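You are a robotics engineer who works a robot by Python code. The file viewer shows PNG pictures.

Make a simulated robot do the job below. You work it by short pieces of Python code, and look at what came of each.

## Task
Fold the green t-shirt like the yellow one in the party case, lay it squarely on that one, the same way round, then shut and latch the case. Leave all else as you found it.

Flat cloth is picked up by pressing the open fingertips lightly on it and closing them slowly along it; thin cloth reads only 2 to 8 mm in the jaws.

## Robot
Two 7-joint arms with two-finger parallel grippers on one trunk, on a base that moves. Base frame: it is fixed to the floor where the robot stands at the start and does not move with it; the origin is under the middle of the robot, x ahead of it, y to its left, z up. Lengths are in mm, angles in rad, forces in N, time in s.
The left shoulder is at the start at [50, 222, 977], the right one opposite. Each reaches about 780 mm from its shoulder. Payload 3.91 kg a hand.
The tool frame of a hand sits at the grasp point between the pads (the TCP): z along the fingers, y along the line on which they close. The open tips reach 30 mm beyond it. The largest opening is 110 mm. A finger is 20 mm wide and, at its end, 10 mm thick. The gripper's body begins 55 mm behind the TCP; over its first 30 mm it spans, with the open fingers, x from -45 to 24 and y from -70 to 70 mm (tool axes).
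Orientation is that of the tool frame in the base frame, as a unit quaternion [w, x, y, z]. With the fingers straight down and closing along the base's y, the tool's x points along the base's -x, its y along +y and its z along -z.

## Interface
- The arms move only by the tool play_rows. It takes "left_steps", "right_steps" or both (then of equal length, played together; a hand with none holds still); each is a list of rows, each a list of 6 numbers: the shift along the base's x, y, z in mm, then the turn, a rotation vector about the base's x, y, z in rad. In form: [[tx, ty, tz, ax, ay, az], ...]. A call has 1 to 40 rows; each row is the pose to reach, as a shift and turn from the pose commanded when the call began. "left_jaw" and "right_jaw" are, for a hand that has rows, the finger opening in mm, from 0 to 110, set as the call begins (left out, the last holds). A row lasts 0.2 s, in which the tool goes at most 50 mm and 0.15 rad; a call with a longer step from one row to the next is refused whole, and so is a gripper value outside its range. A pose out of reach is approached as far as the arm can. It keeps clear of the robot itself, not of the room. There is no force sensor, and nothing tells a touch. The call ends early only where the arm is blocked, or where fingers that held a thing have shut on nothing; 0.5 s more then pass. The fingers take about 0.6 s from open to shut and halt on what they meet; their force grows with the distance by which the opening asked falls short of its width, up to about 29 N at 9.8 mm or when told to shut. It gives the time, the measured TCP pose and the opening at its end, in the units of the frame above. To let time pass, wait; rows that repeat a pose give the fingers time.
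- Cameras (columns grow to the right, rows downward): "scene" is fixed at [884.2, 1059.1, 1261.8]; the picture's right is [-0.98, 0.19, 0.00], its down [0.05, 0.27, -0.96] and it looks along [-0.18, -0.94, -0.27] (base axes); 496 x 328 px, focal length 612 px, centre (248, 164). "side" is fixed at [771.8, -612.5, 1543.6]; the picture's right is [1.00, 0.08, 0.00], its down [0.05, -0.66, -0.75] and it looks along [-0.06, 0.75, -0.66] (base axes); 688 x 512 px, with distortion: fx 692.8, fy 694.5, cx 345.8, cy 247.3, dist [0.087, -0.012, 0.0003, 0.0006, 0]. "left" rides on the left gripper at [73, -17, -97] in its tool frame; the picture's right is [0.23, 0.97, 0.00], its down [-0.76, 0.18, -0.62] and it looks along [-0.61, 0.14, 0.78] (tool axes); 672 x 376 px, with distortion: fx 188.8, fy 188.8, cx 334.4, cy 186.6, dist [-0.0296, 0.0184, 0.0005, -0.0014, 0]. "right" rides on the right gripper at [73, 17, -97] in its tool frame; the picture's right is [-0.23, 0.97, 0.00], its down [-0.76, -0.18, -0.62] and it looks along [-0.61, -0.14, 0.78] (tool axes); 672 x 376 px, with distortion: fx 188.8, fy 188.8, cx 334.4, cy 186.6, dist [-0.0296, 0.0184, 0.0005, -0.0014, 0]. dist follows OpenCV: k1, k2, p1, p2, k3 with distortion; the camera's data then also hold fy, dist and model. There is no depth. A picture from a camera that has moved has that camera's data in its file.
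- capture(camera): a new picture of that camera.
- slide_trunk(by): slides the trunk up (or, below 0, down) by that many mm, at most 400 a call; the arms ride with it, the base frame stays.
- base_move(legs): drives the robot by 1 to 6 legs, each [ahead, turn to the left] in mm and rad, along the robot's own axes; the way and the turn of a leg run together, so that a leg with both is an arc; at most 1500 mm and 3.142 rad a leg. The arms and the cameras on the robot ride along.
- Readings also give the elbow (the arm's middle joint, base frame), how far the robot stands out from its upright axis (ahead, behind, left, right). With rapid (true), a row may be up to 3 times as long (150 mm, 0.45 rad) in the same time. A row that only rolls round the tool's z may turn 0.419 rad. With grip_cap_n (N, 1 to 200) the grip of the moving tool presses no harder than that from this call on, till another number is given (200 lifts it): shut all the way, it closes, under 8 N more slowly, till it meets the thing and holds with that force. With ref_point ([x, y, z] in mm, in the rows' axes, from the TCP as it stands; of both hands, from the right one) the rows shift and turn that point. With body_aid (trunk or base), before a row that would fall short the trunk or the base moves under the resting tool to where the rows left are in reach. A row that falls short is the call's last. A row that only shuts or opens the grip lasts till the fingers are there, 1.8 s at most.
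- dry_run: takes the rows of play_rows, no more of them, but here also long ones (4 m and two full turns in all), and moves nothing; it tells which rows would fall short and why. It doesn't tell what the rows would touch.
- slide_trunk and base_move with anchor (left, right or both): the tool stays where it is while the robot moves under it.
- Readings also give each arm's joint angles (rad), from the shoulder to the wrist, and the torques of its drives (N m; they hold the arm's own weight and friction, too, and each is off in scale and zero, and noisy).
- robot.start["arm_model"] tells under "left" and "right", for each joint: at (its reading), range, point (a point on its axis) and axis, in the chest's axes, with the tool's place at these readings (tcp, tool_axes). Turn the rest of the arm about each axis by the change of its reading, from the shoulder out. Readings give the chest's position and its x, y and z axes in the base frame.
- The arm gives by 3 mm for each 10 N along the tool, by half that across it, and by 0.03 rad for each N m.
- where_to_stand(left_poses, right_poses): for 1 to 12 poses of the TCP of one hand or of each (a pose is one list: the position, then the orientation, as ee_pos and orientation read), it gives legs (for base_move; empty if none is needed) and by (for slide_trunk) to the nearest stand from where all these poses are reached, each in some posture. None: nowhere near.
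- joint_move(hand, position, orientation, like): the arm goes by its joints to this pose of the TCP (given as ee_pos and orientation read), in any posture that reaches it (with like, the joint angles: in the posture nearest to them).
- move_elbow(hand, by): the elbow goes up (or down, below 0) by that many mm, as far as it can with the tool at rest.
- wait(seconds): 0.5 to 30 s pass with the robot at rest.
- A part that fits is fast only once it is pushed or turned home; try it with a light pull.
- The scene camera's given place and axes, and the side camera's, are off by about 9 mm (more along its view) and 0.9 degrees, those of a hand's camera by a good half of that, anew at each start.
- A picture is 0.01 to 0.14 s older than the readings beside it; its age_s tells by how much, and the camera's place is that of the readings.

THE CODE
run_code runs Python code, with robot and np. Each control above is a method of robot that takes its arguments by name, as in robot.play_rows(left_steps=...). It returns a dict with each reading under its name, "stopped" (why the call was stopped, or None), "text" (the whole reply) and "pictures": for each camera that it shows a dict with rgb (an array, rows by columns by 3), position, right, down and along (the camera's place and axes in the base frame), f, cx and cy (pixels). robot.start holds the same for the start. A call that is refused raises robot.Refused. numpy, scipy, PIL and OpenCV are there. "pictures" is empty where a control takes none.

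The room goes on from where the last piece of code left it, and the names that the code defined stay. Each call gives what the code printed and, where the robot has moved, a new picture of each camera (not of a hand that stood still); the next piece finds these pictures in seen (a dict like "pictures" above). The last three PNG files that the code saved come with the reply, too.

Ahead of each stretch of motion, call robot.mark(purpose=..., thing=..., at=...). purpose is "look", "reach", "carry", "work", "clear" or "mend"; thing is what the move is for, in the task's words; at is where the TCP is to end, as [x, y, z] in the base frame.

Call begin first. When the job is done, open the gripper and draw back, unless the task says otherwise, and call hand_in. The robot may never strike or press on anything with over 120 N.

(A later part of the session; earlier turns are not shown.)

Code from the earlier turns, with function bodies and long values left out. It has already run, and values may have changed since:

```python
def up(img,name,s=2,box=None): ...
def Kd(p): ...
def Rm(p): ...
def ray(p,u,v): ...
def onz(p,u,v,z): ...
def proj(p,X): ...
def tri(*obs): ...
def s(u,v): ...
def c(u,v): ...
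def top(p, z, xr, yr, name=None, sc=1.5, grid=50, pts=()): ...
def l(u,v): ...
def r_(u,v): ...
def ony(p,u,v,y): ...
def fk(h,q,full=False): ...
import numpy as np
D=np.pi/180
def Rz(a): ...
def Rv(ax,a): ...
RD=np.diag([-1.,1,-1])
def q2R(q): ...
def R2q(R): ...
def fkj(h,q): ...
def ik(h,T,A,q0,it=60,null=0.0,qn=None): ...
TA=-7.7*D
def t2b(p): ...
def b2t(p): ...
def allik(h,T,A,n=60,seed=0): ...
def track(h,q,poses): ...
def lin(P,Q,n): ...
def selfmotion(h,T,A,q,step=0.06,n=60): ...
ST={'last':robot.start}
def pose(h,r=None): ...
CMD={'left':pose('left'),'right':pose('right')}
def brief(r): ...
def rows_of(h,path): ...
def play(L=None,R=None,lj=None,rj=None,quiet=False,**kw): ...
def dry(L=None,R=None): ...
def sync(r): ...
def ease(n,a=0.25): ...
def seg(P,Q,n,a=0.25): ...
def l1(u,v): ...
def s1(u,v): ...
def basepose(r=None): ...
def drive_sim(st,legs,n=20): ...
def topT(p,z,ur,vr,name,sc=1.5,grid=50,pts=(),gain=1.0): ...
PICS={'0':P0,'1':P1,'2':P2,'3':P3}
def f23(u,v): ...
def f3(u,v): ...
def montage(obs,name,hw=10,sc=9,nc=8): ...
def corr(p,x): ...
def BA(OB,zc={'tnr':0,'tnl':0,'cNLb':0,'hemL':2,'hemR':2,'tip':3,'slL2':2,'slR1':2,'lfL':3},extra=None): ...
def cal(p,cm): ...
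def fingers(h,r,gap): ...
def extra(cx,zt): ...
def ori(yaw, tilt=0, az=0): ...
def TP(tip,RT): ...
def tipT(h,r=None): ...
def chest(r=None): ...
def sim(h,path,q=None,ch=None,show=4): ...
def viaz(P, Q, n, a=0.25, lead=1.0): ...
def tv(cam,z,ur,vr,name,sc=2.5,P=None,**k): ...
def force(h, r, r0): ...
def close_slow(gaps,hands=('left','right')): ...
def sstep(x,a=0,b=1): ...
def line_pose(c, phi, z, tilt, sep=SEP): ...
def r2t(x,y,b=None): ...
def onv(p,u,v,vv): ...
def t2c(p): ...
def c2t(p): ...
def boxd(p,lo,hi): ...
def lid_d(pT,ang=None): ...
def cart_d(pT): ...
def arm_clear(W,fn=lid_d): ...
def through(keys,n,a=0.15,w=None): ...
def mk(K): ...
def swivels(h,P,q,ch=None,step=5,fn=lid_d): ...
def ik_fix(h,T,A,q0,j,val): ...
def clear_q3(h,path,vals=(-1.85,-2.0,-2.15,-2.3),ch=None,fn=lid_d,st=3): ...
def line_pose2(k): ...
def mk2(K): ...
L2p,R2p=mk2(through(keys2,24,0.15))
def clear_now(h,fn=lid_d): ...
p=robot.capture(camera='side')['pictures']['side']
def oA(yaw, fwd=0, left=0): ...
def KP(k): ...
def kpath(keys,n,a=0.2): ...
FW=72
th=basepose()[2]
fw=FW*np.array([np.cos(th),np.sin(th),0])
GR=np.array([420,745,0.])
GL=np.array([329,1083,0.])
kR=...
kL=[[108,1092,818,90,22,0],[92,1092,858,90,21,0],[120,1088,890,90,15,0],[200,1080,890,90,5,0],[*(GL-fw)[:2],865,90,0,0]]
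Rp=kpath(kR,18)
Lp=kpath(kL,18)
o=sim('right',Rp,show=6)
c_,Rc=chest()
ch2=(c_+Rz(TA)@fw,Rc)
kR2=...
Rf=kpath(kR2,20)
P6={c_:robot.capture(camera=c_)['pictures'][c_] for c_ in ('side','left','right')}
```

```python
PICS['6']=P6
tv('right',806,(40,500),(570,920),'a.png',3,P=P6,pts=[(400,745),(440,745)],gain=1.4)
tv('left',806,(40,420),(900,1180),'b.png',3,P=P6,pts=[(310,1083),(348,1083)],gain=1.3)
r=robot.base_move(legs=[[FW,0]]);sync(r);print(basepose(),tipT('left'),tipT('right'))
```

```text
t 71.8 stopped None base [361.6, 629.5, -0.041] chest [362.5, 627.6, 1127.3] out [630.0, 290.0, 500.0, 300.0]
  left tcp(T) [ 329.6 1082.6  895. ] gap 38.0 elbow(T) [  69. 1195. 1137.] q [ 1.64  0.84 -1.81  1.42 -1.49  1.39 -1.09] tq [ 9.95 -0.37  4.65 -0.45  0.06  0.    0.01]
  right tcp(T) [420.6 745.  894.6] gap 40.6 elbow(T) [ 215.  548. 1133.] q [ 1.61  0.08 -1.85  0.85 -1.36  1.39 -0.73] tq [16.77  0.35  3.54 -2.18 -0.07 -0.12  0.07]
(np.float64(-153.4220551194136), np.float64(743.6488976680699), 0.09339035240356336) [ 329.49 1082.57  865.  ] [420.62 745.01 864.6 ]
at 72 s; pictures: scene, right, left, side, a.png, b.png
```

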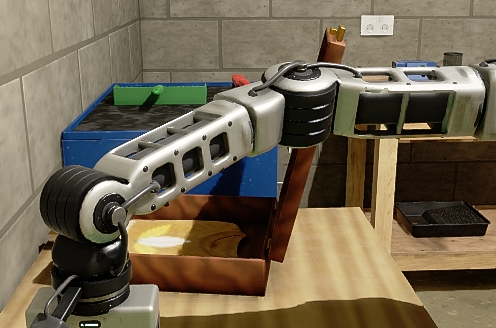

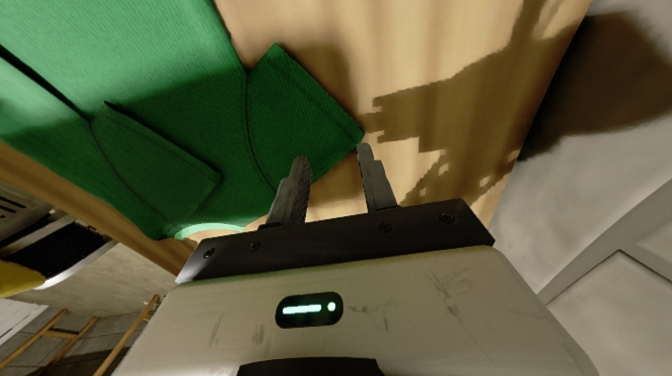

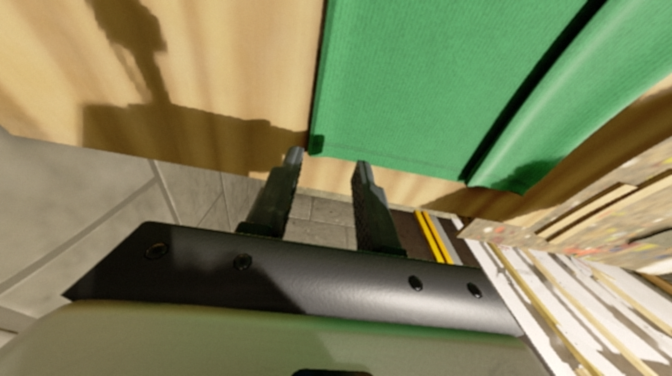

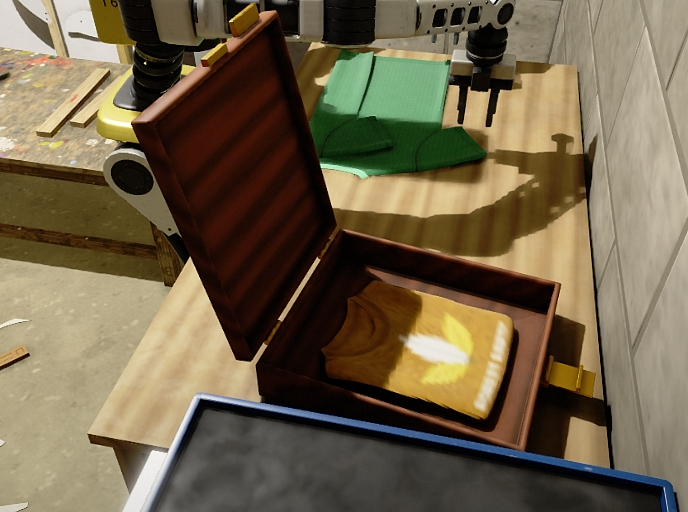

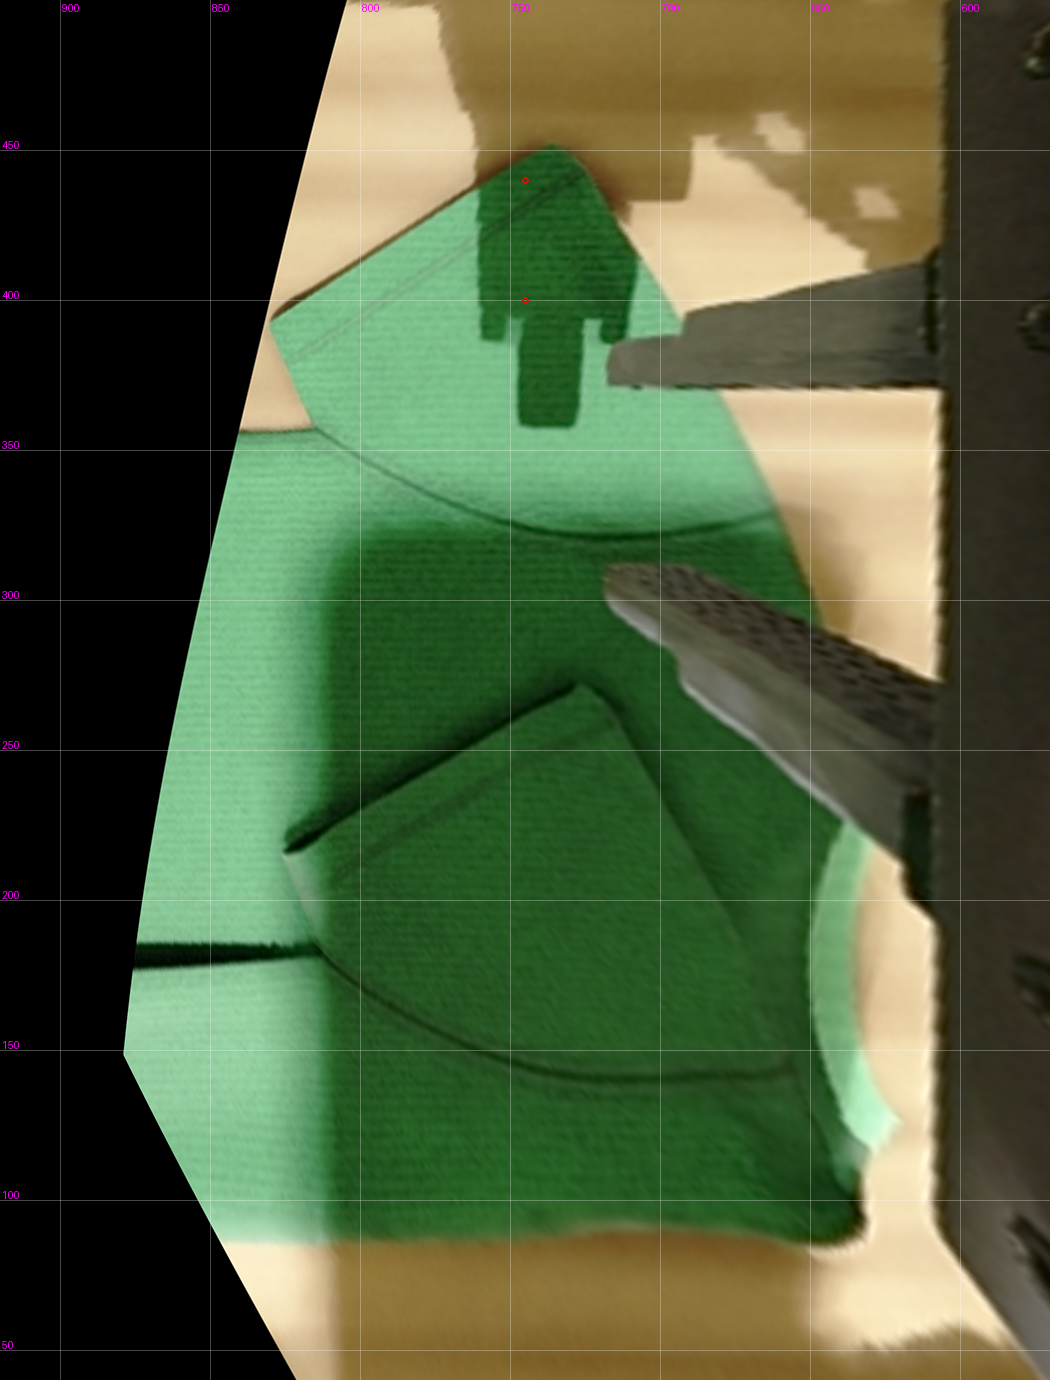

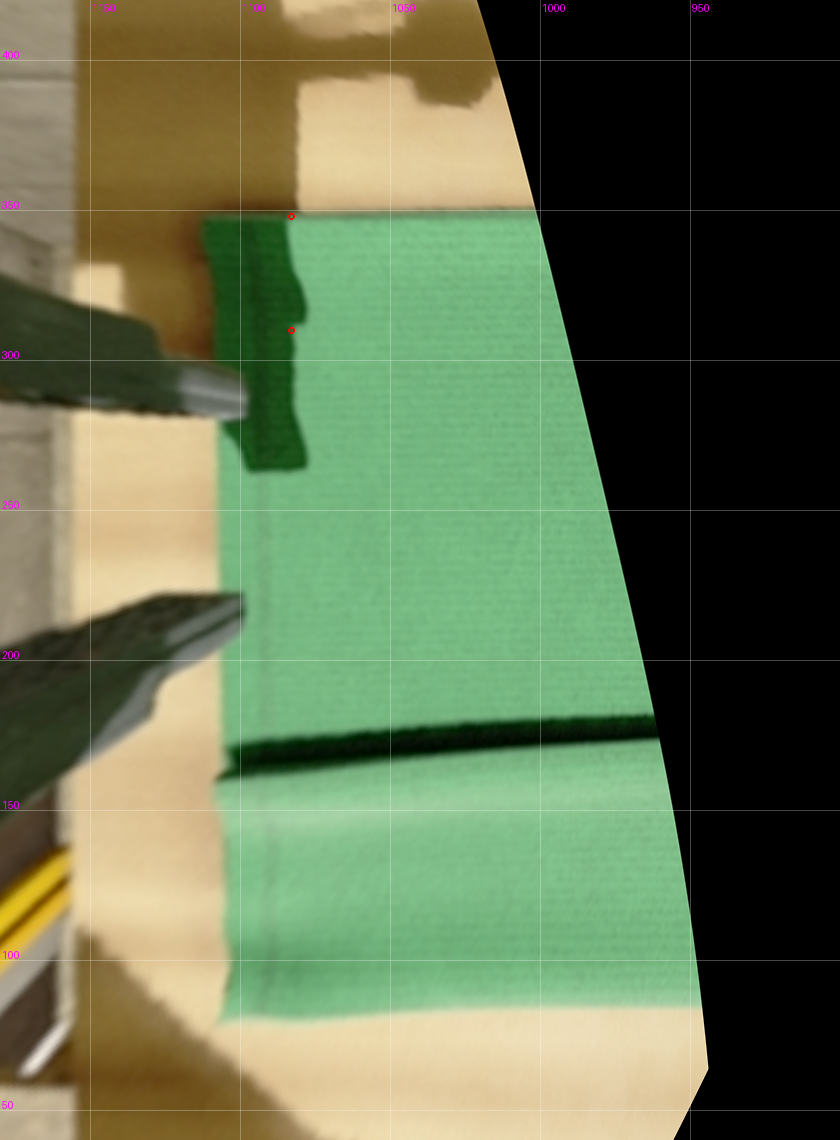

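```python
kL0=[335,1088,800.5,90,0,0];kR0=[423,740,800.5,-90,0,0]
robot.mark(purpose='reach',thing='green t-shirt',at=[float(x) for x in KP(kR0)[0]])
def down(h,k,n=7):
    P=CMD[h];k1=list(k);k1[2]+=9
    return seg(P,KP(k1),n-2,0.3)+seg(KP(k1),KP(k),2,0.5)
r0=ST['last']
r=play(down('left',kL0),down('right',kR0),lj=32,rj=40)
print(tipT('left'),tipT('right'),force('left',r,r0),force('right',r,r0))
if min(tipT('left')[2],tipT('right')[2])>801.3:
    robot.mark(purpose='work',thing='green t-shirt',at=[float(x) for x in KP(kR0)[0]])
    r=play([CMD['left']]*2,[CMD['right']]*2,lj=0,rj=0,grip_cap_n=7.5,quiet=True);print(r['t'],r['left_finger_gap'],r['right_finger_gap'])
    r=play([CMD['left']],[CMD['right']],lj=0,rj=0,grip_cap_n=200,quiet=True);print(r['t'],r['left_finger_gap'],r['right_finger_gap'])
```

```text
t 73.4 stopped None base [361.9, 629.5, -0.041] chest [361.8, 627.5, 1127.5] out [630.0, 290.0, 490.0, 290.0]
  left tcp(T) [ 335.4 1088.6  832.7] gap 32.0 elbow(T) [  79. 1186. 1109.] q [ 1.51  0.8  -1.83  1.32 -1.53  1.27 -1.14] tq [ 8.96 -0.47  3.73 -0.54  0.06 -0.04 -0.01]
  right tcp(T) [422.7 740.1 832.6] gap 40.3 elbow(T) [ 212.  556. 1097.] q [ 1.49  0.05 -1.88  0.76 -1.4   1.29 -0.78] tq [15.06 -0.45  2.55 -2.1  -0.13 -0.2   0.05]
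[ 335.25 1088.5   802.7 ] [422.87 740.17 802.6 ] [-0.37 -0.13  2.66] [-0.78 -1.2   4.07]
76.5 3.6 5.0
76.8 3.6 5.0
at 77 s; pictures: scene, right, left, side
```

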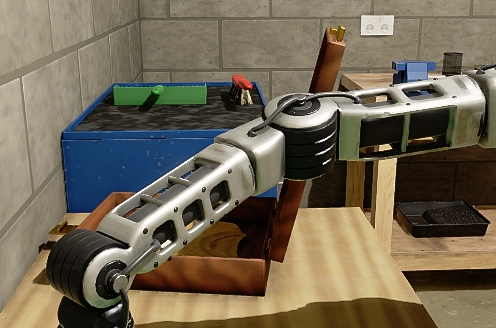

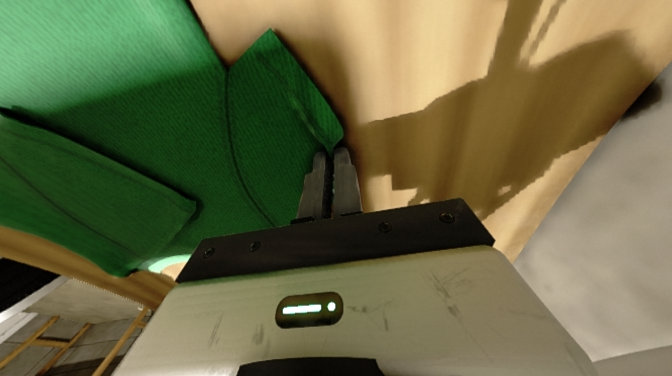

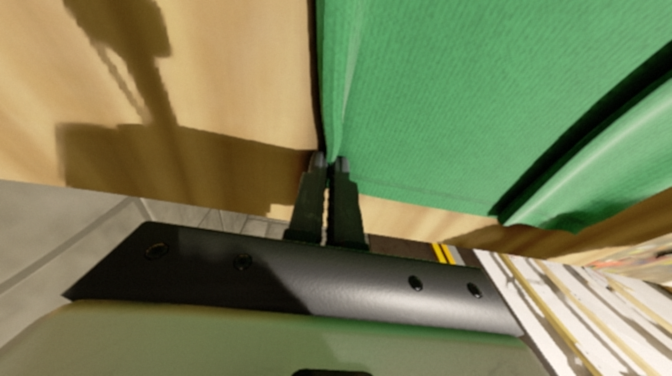

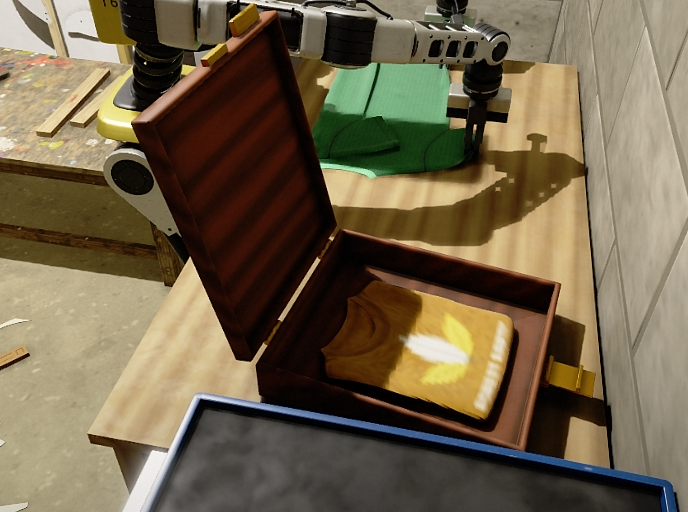

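```python
P7=dict(seen)
tv('side',806,(40,500),(570,1160),'a.png',2.4,gain=1.3)
tv('left',806,(40,420),(950,1180),'b.png',3,gain=1.3)
tv('right',806,(40,500),(570,880),'c.png',2.4,gain=1.6);
```

```text
at 77 s; pictures: a.png, b.png, c.png
```

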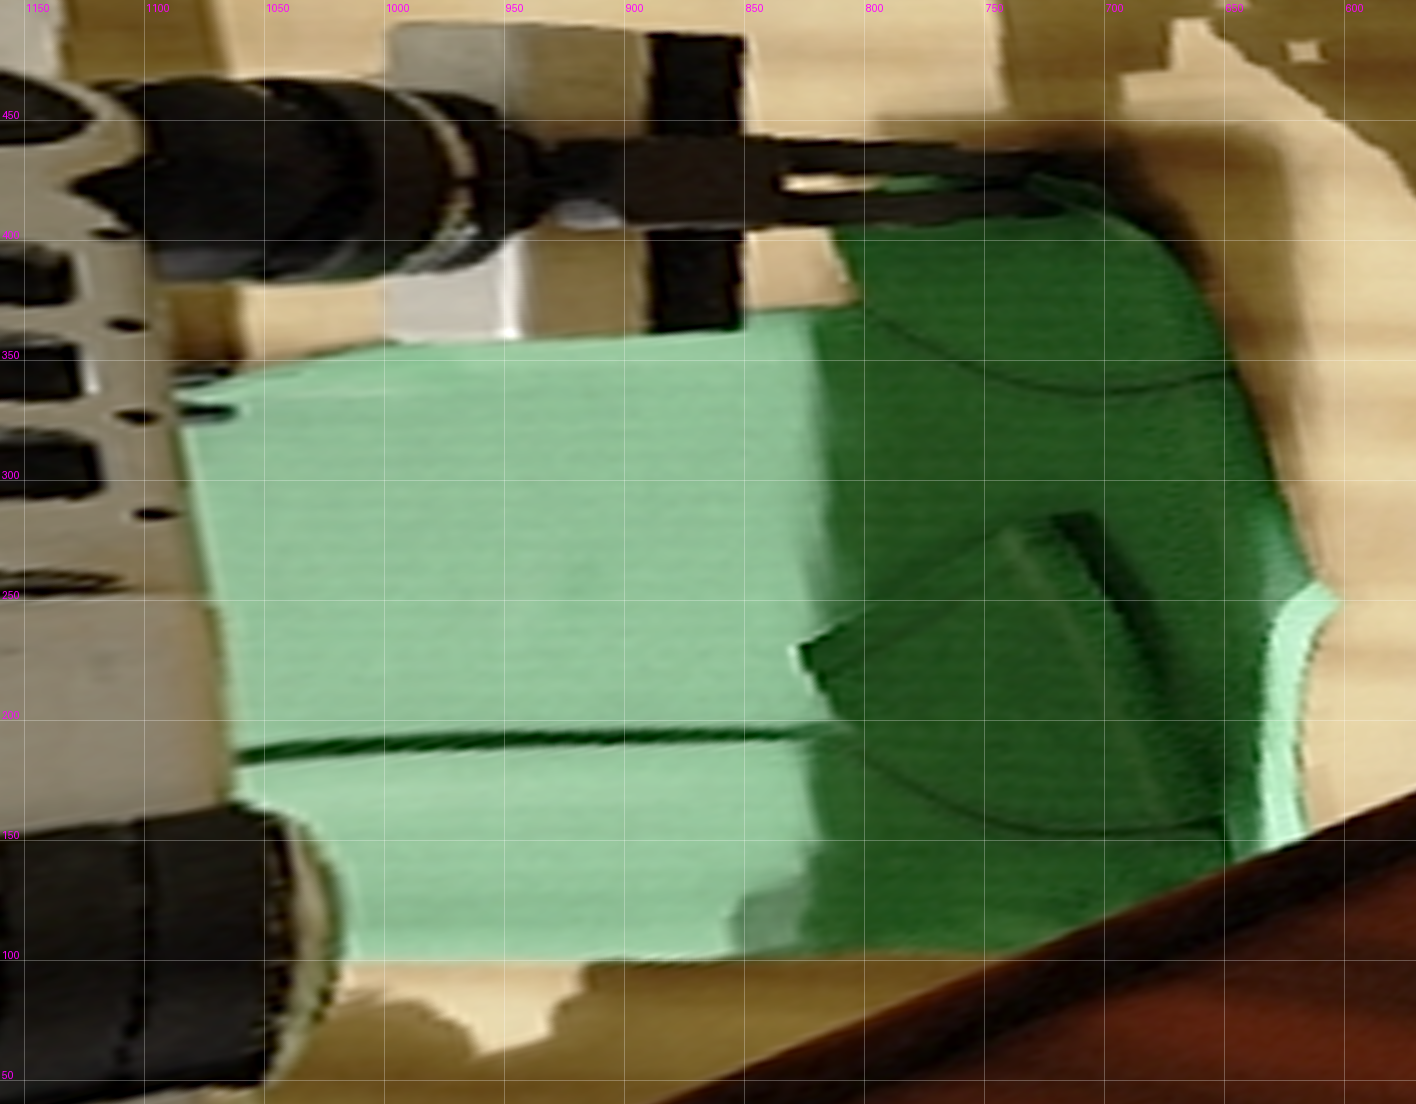

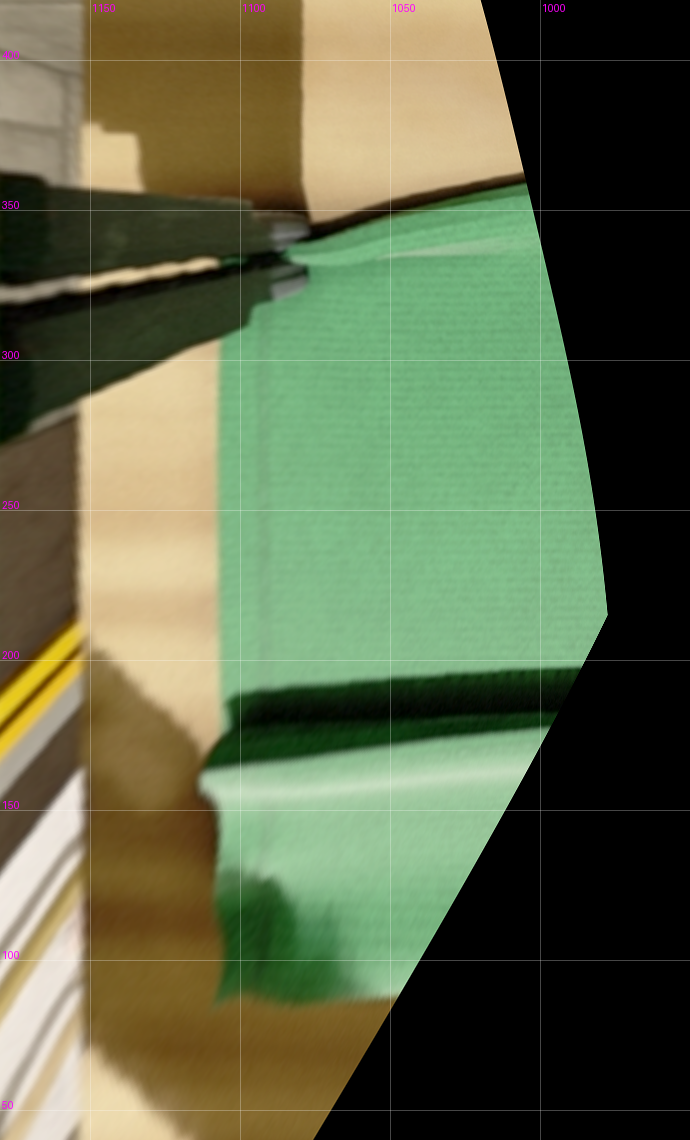

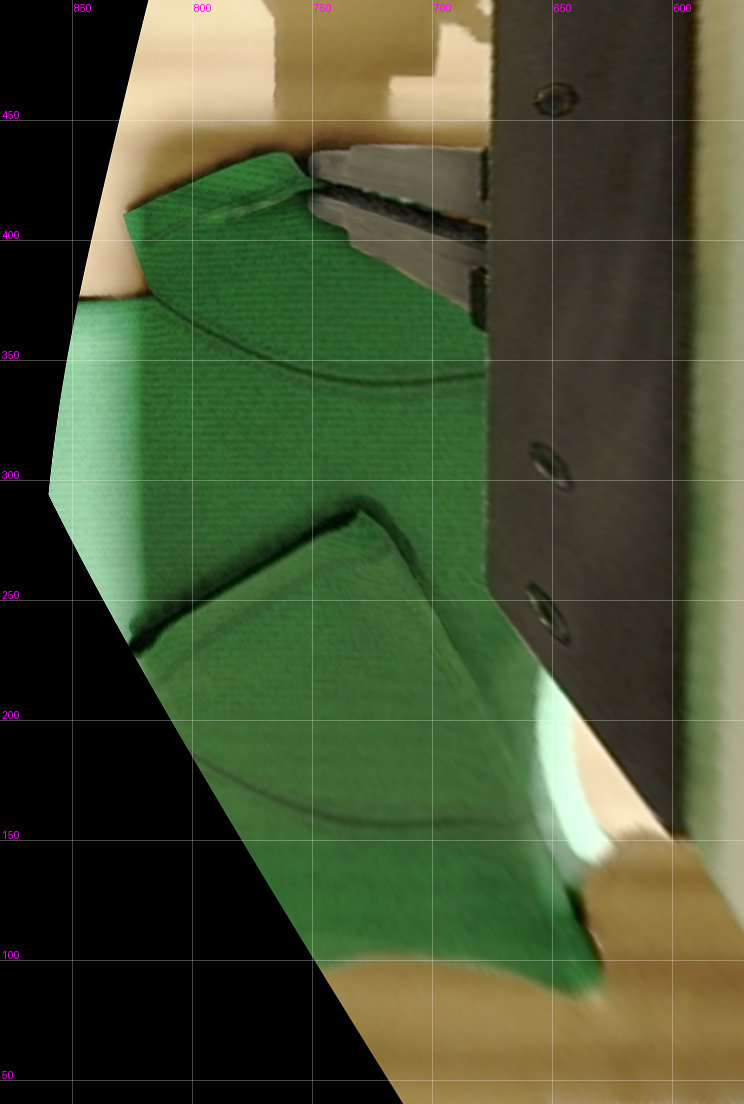

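```python
N=20;Lf=[];Rf=[]
for k in ease(N,0.2):
    a=k*np.pi;w=(1-np.cos(a))/2;hh=np.sin(a)
    Rf.append(KP([423+(167-423)*w,740-6*w,802.6+(824-802.6)*w+100*hh,-90,16*sstep(k,.35,1),36*sstep(k,.05,.8)]))
    Lf.append(KP([335+(229-335)*w,1088+0*w,802.7+(821-802.7)*w+40*hh,90,25*sstep(k,.3,1),0]))
sim('right',Rf,show=5);clear_q3('right',Rf,st=2);sim('left',Lf,show=10);dry(Lf,Rf)
robot.mark(purpose='work',thing='green t-shirt',at=[float(x) for x in Rf[-1][0]])
r=play(Lf,Rf);print(clear_now('right'),tipT('left'),tipT('right'))
P8={c_:robot.capture(camera=c_)['pictures'][c_] for c_ in ('side','left','right')}
up(P8['side']['rgb'],'a.png',5,(290,30,560,200))
tv('side',810,(40,400),(570,1160),'b.png',2.4,P=P8,gain=1.3)
tv('left',812,(40,400),(900,1180),'c.png',3,P=P8,gain=1.3);
```

```text
r 0 e 0.0 0.0 q [ 1.49  0.05 -1.88  0.75 -1.39  1.3  -0.79] elb [ 212.  557. 1098.] wr [ 423.  740. 1025.]
r 5 e 0.0 0.0 q [ 1.67  0.11 -1.89  1.05 -1.39  1.45 -0.57] elb [ 214.  538. 1151.] wr [ 386.  763. 1095.]
r 10 e 0.0 0.0 q [ 1.84  0.   -1.96  1.47 -1.36  1.7  -0.1 ] elb [ 203.  569. 1199.] wr [ 257.  838. 1108.]
r 15 e 0.0 0.0 q [ 1.8  -0.19 -2.07  1.72 -1.41  1.69  0.41] elb [ 193.  624. 1183.] wr [ 132.  864. 1034.]
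r 19 e 0.0 0.0 q [ 1.72 -0.24 -2.14  1.71 -1.46  1.64  0.48] elb [ 191.  638. 1159.] wr [118. 863. 995.]
  q3 -1.85 [91, 85, 76, 75, 80, 91, 103, 113, 118, 120] end elbow [ 200.  595. 1065.] [ 1.37 -0.09 -1.85  1.71 -1.8   2.02  0.46]
  q3 -2.0 [94, 88, 80, 80, 86, 97, 111, 121, 126, 127] end elbow [ 201.  614. 1114.] [ 1.55 -0.15 -2.    1.71 -1.63  1.83  0.49]
  q3 -2.15 [97, 92, 86, 87, 95, 110, 126, 136, 139, 140] end elbow [ 190.  640. 1163.] [ 1.74 -0.25 -2.15  1.71 -1.45  1.62  0.48]
  q3 -2.3 [102, 98, 93, 96, 109, 127, 146, 157, 160, 157] end elbow [ 161.  675. 1210.] [ 1.93 -0.39 -2.3   1.71 -1.24  1.39  0.43]
l 0 e 0.0 0.0 q [ 1.51  0.8  -1.83  1.33 -1.54  1.27 -1.13] elb [  78. 1187. 1109.] wr [ 335. 1088. 1024.]
l 10 e 0.0 0.0 q [ 1.63  1.11 -1.84  1.83 -1.68  1.25 -0.92] elb [   2. 1238. 1131.] wr [ 241. 1088. 1071.]
l 19 e 0.0 0.0 q [ 1.51  1.37 -1.92  2.18 -2.19  0.96 -0.64] elb [ -74. 1262. 1116.] wr [ 136. 1088. 1020.]
dry: every row is in reach
t 81.3 stopped None base [361.9, 629.5, -0.041] chest [362.4, 627.6, 1126.6] out [430.0, 290.0, 580.0, 290.0]
  left tcp(T) [ 216.2 1088.5  848.5] gap 3.6 elbow(T) [ -76. 1262. 1114.] q [ 1.48  1.38 -1.88  2.19 -2.18  0.96 -0.65] tq [ 5.3   0.72  4.3   0.98 -0.18 -0.17 -0.01]
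  right tcp(T) [159.9 751.8 847.4] gap 5.0 elbow(T) [ 191.  637. 1161.] q [ 1.73 -0.24 -2.14  1.71 -1.46  1.63  0.48] tq [11.16  0.97  4.03 -1.39 -0.11  0.48  0.11]
138 [ 228.83 1088.43  821.29] [166.54 734.25 823.99]
at 81 s; pictures: scene, right, left, side, a.png, b.png, c.png
```

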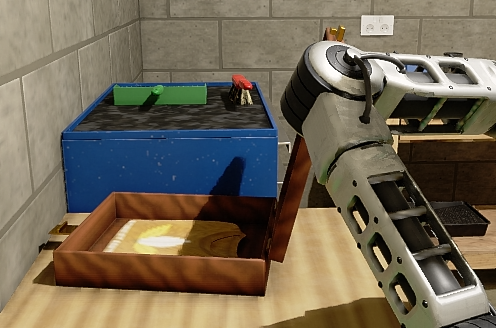

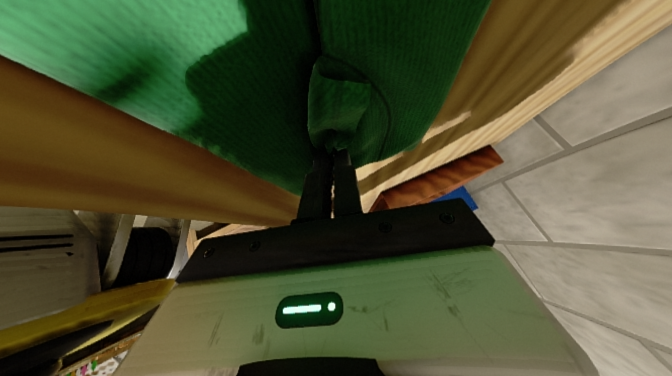

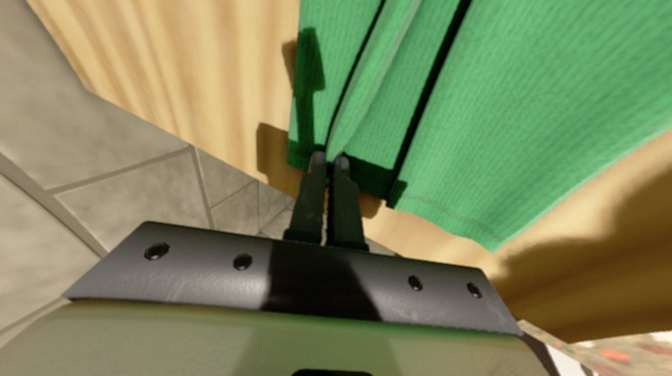

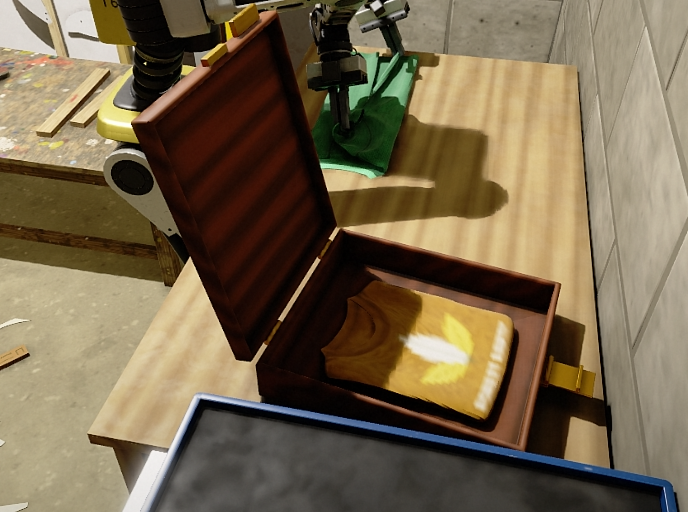

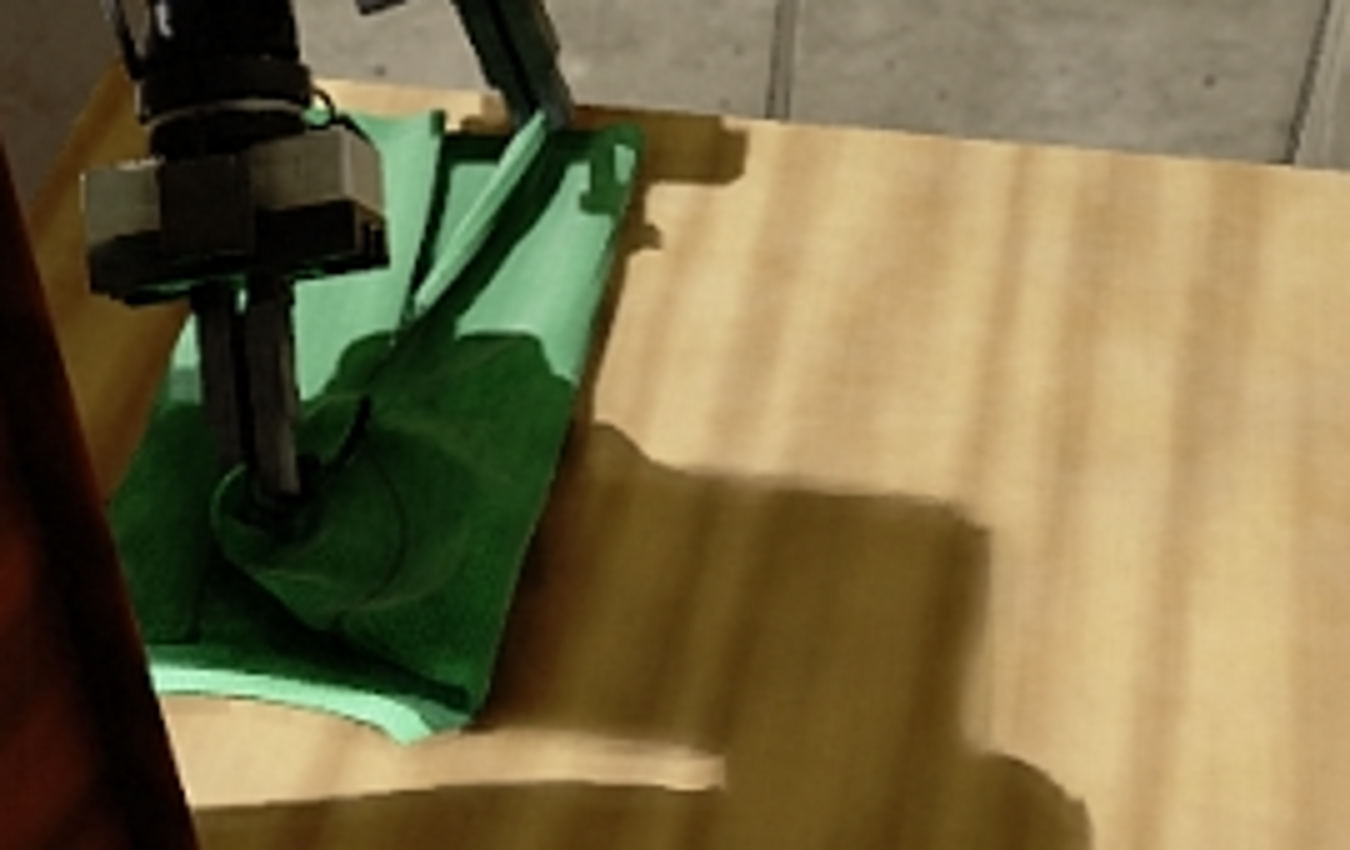

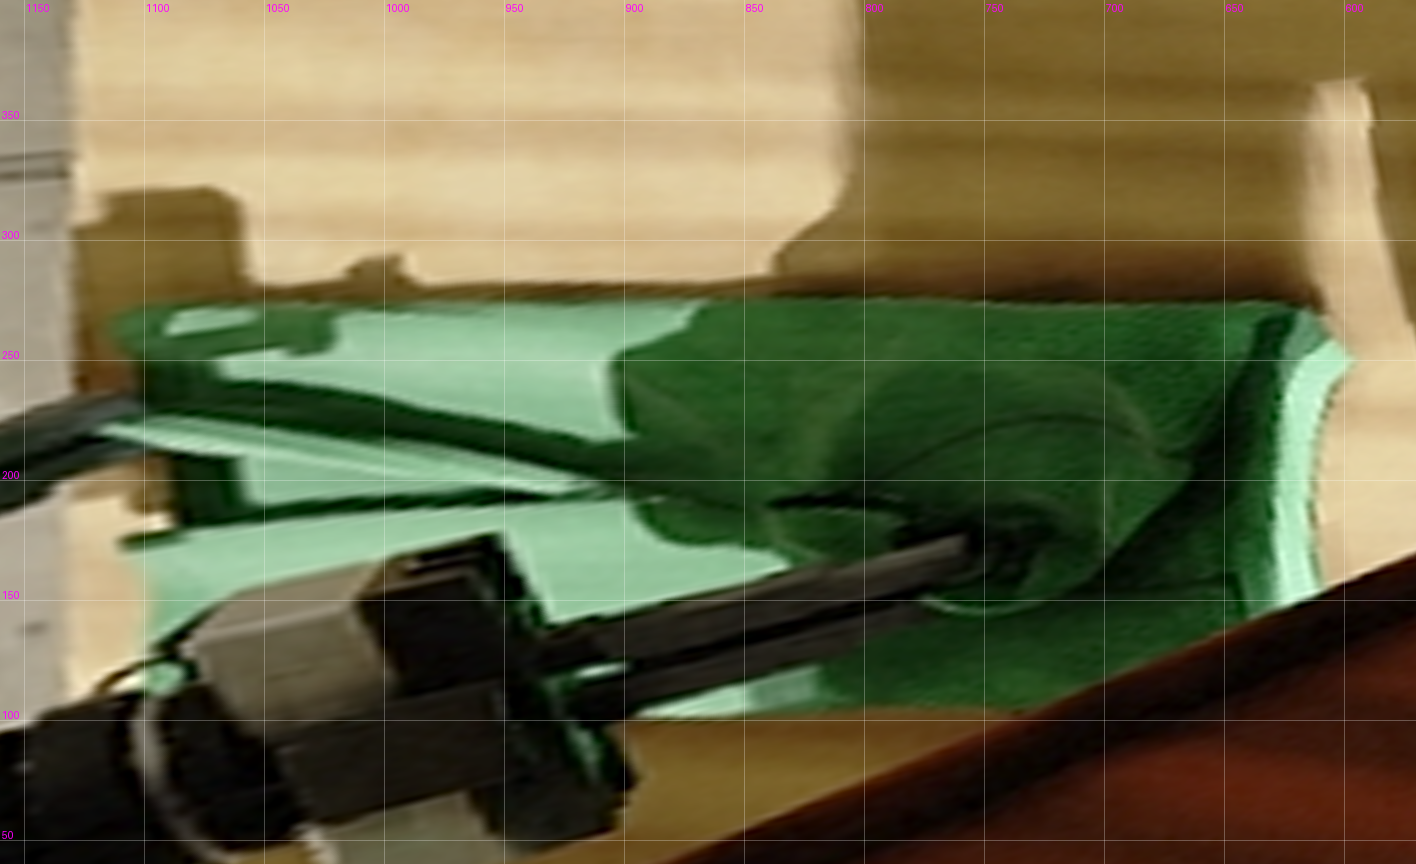

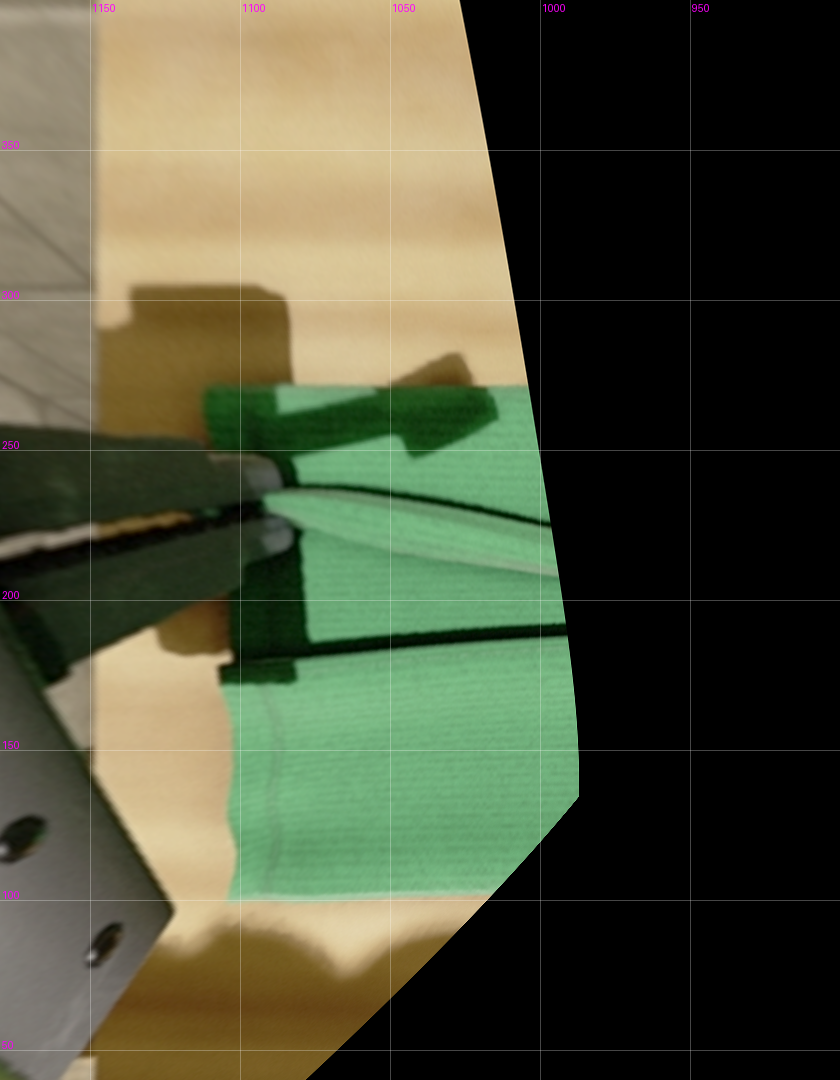

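```python
kRm=[[167,734,824,-90,16,36],[205,735,880,-90,12,33],[270,737,914,-90,4,27],[308,738,912,-90,0,24]]
kLm=[[229,1088,821,90,25,0],[250,1088,838,90,18,0],[278,1088,843,90,8,0],[298,1088,838,90,0,0]]
kRn=[kRm[-1],[245,736,870,-90,8,30],[178,734,826,-90,16,36]]
kLn=[kLm[-1],[276,1088,830,90,12,0],[253,1088,820,90,25,0]]
Ra,La=kpath(kRm,9,0.35),kpath(kLm,9,0.35);Rb,Lb=kpath(kRn,10,0.35),kpath(kLn,10,0.35)
robot.mark(purpose='mend',thing='green t-shirt',at=[float(x) for x in Rb[-1][0]])
r=play(La,Ra,quiet=True)
pa=robot.capture(camera='side')['pictures']['side']
r=play(Lb,Rb)
P8={c_:robot.capture(camera=c_)['pictures'][c_] for c_ in ('side','left','right')}
up(np.vstack([pa['rgb'][30:200,290:560],P8['side']['rgb'][30:200,290:560]]),'a.png',4)
tv('side',810,(40,400),(570,1160),'b.png',2.4,P=P8,gain=1.3)
tv('left',812,(40,400),(900,1180),'c.png',3,P=P8,gain=1.3);
```

```text
t 86.0 stopped None base [361.9, 629.5, -0.041] chest [362.4, 627.5, 1127.3] out [450.0, 290.0, 570.0, 290.0]
  left tcp(T) [ 240.7 1087.9  847.9] gap 3.6 elbow(T) [ -53. 1257. 1115.] q [ 1.51  1.31 -1.89  2.1  -2.14  0.95 -0.67] tq [ 5.82  0.39  4.53  0.83 -0.16 -0.15  0.04]
  right tcp(T) [171.2 751.8 850. ] gap 5.0 elbow(T) [ 194.  634. 1161.] q [ 1.72 -0.23 -2.13  1.69 -1.47  1.64  0.45] tq [11.62  0.67  3.35 -1.62  0.02  0.66  0.08]
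at 86 s; pictures: scene, right, left, side, a.png, b.png, c.png
```

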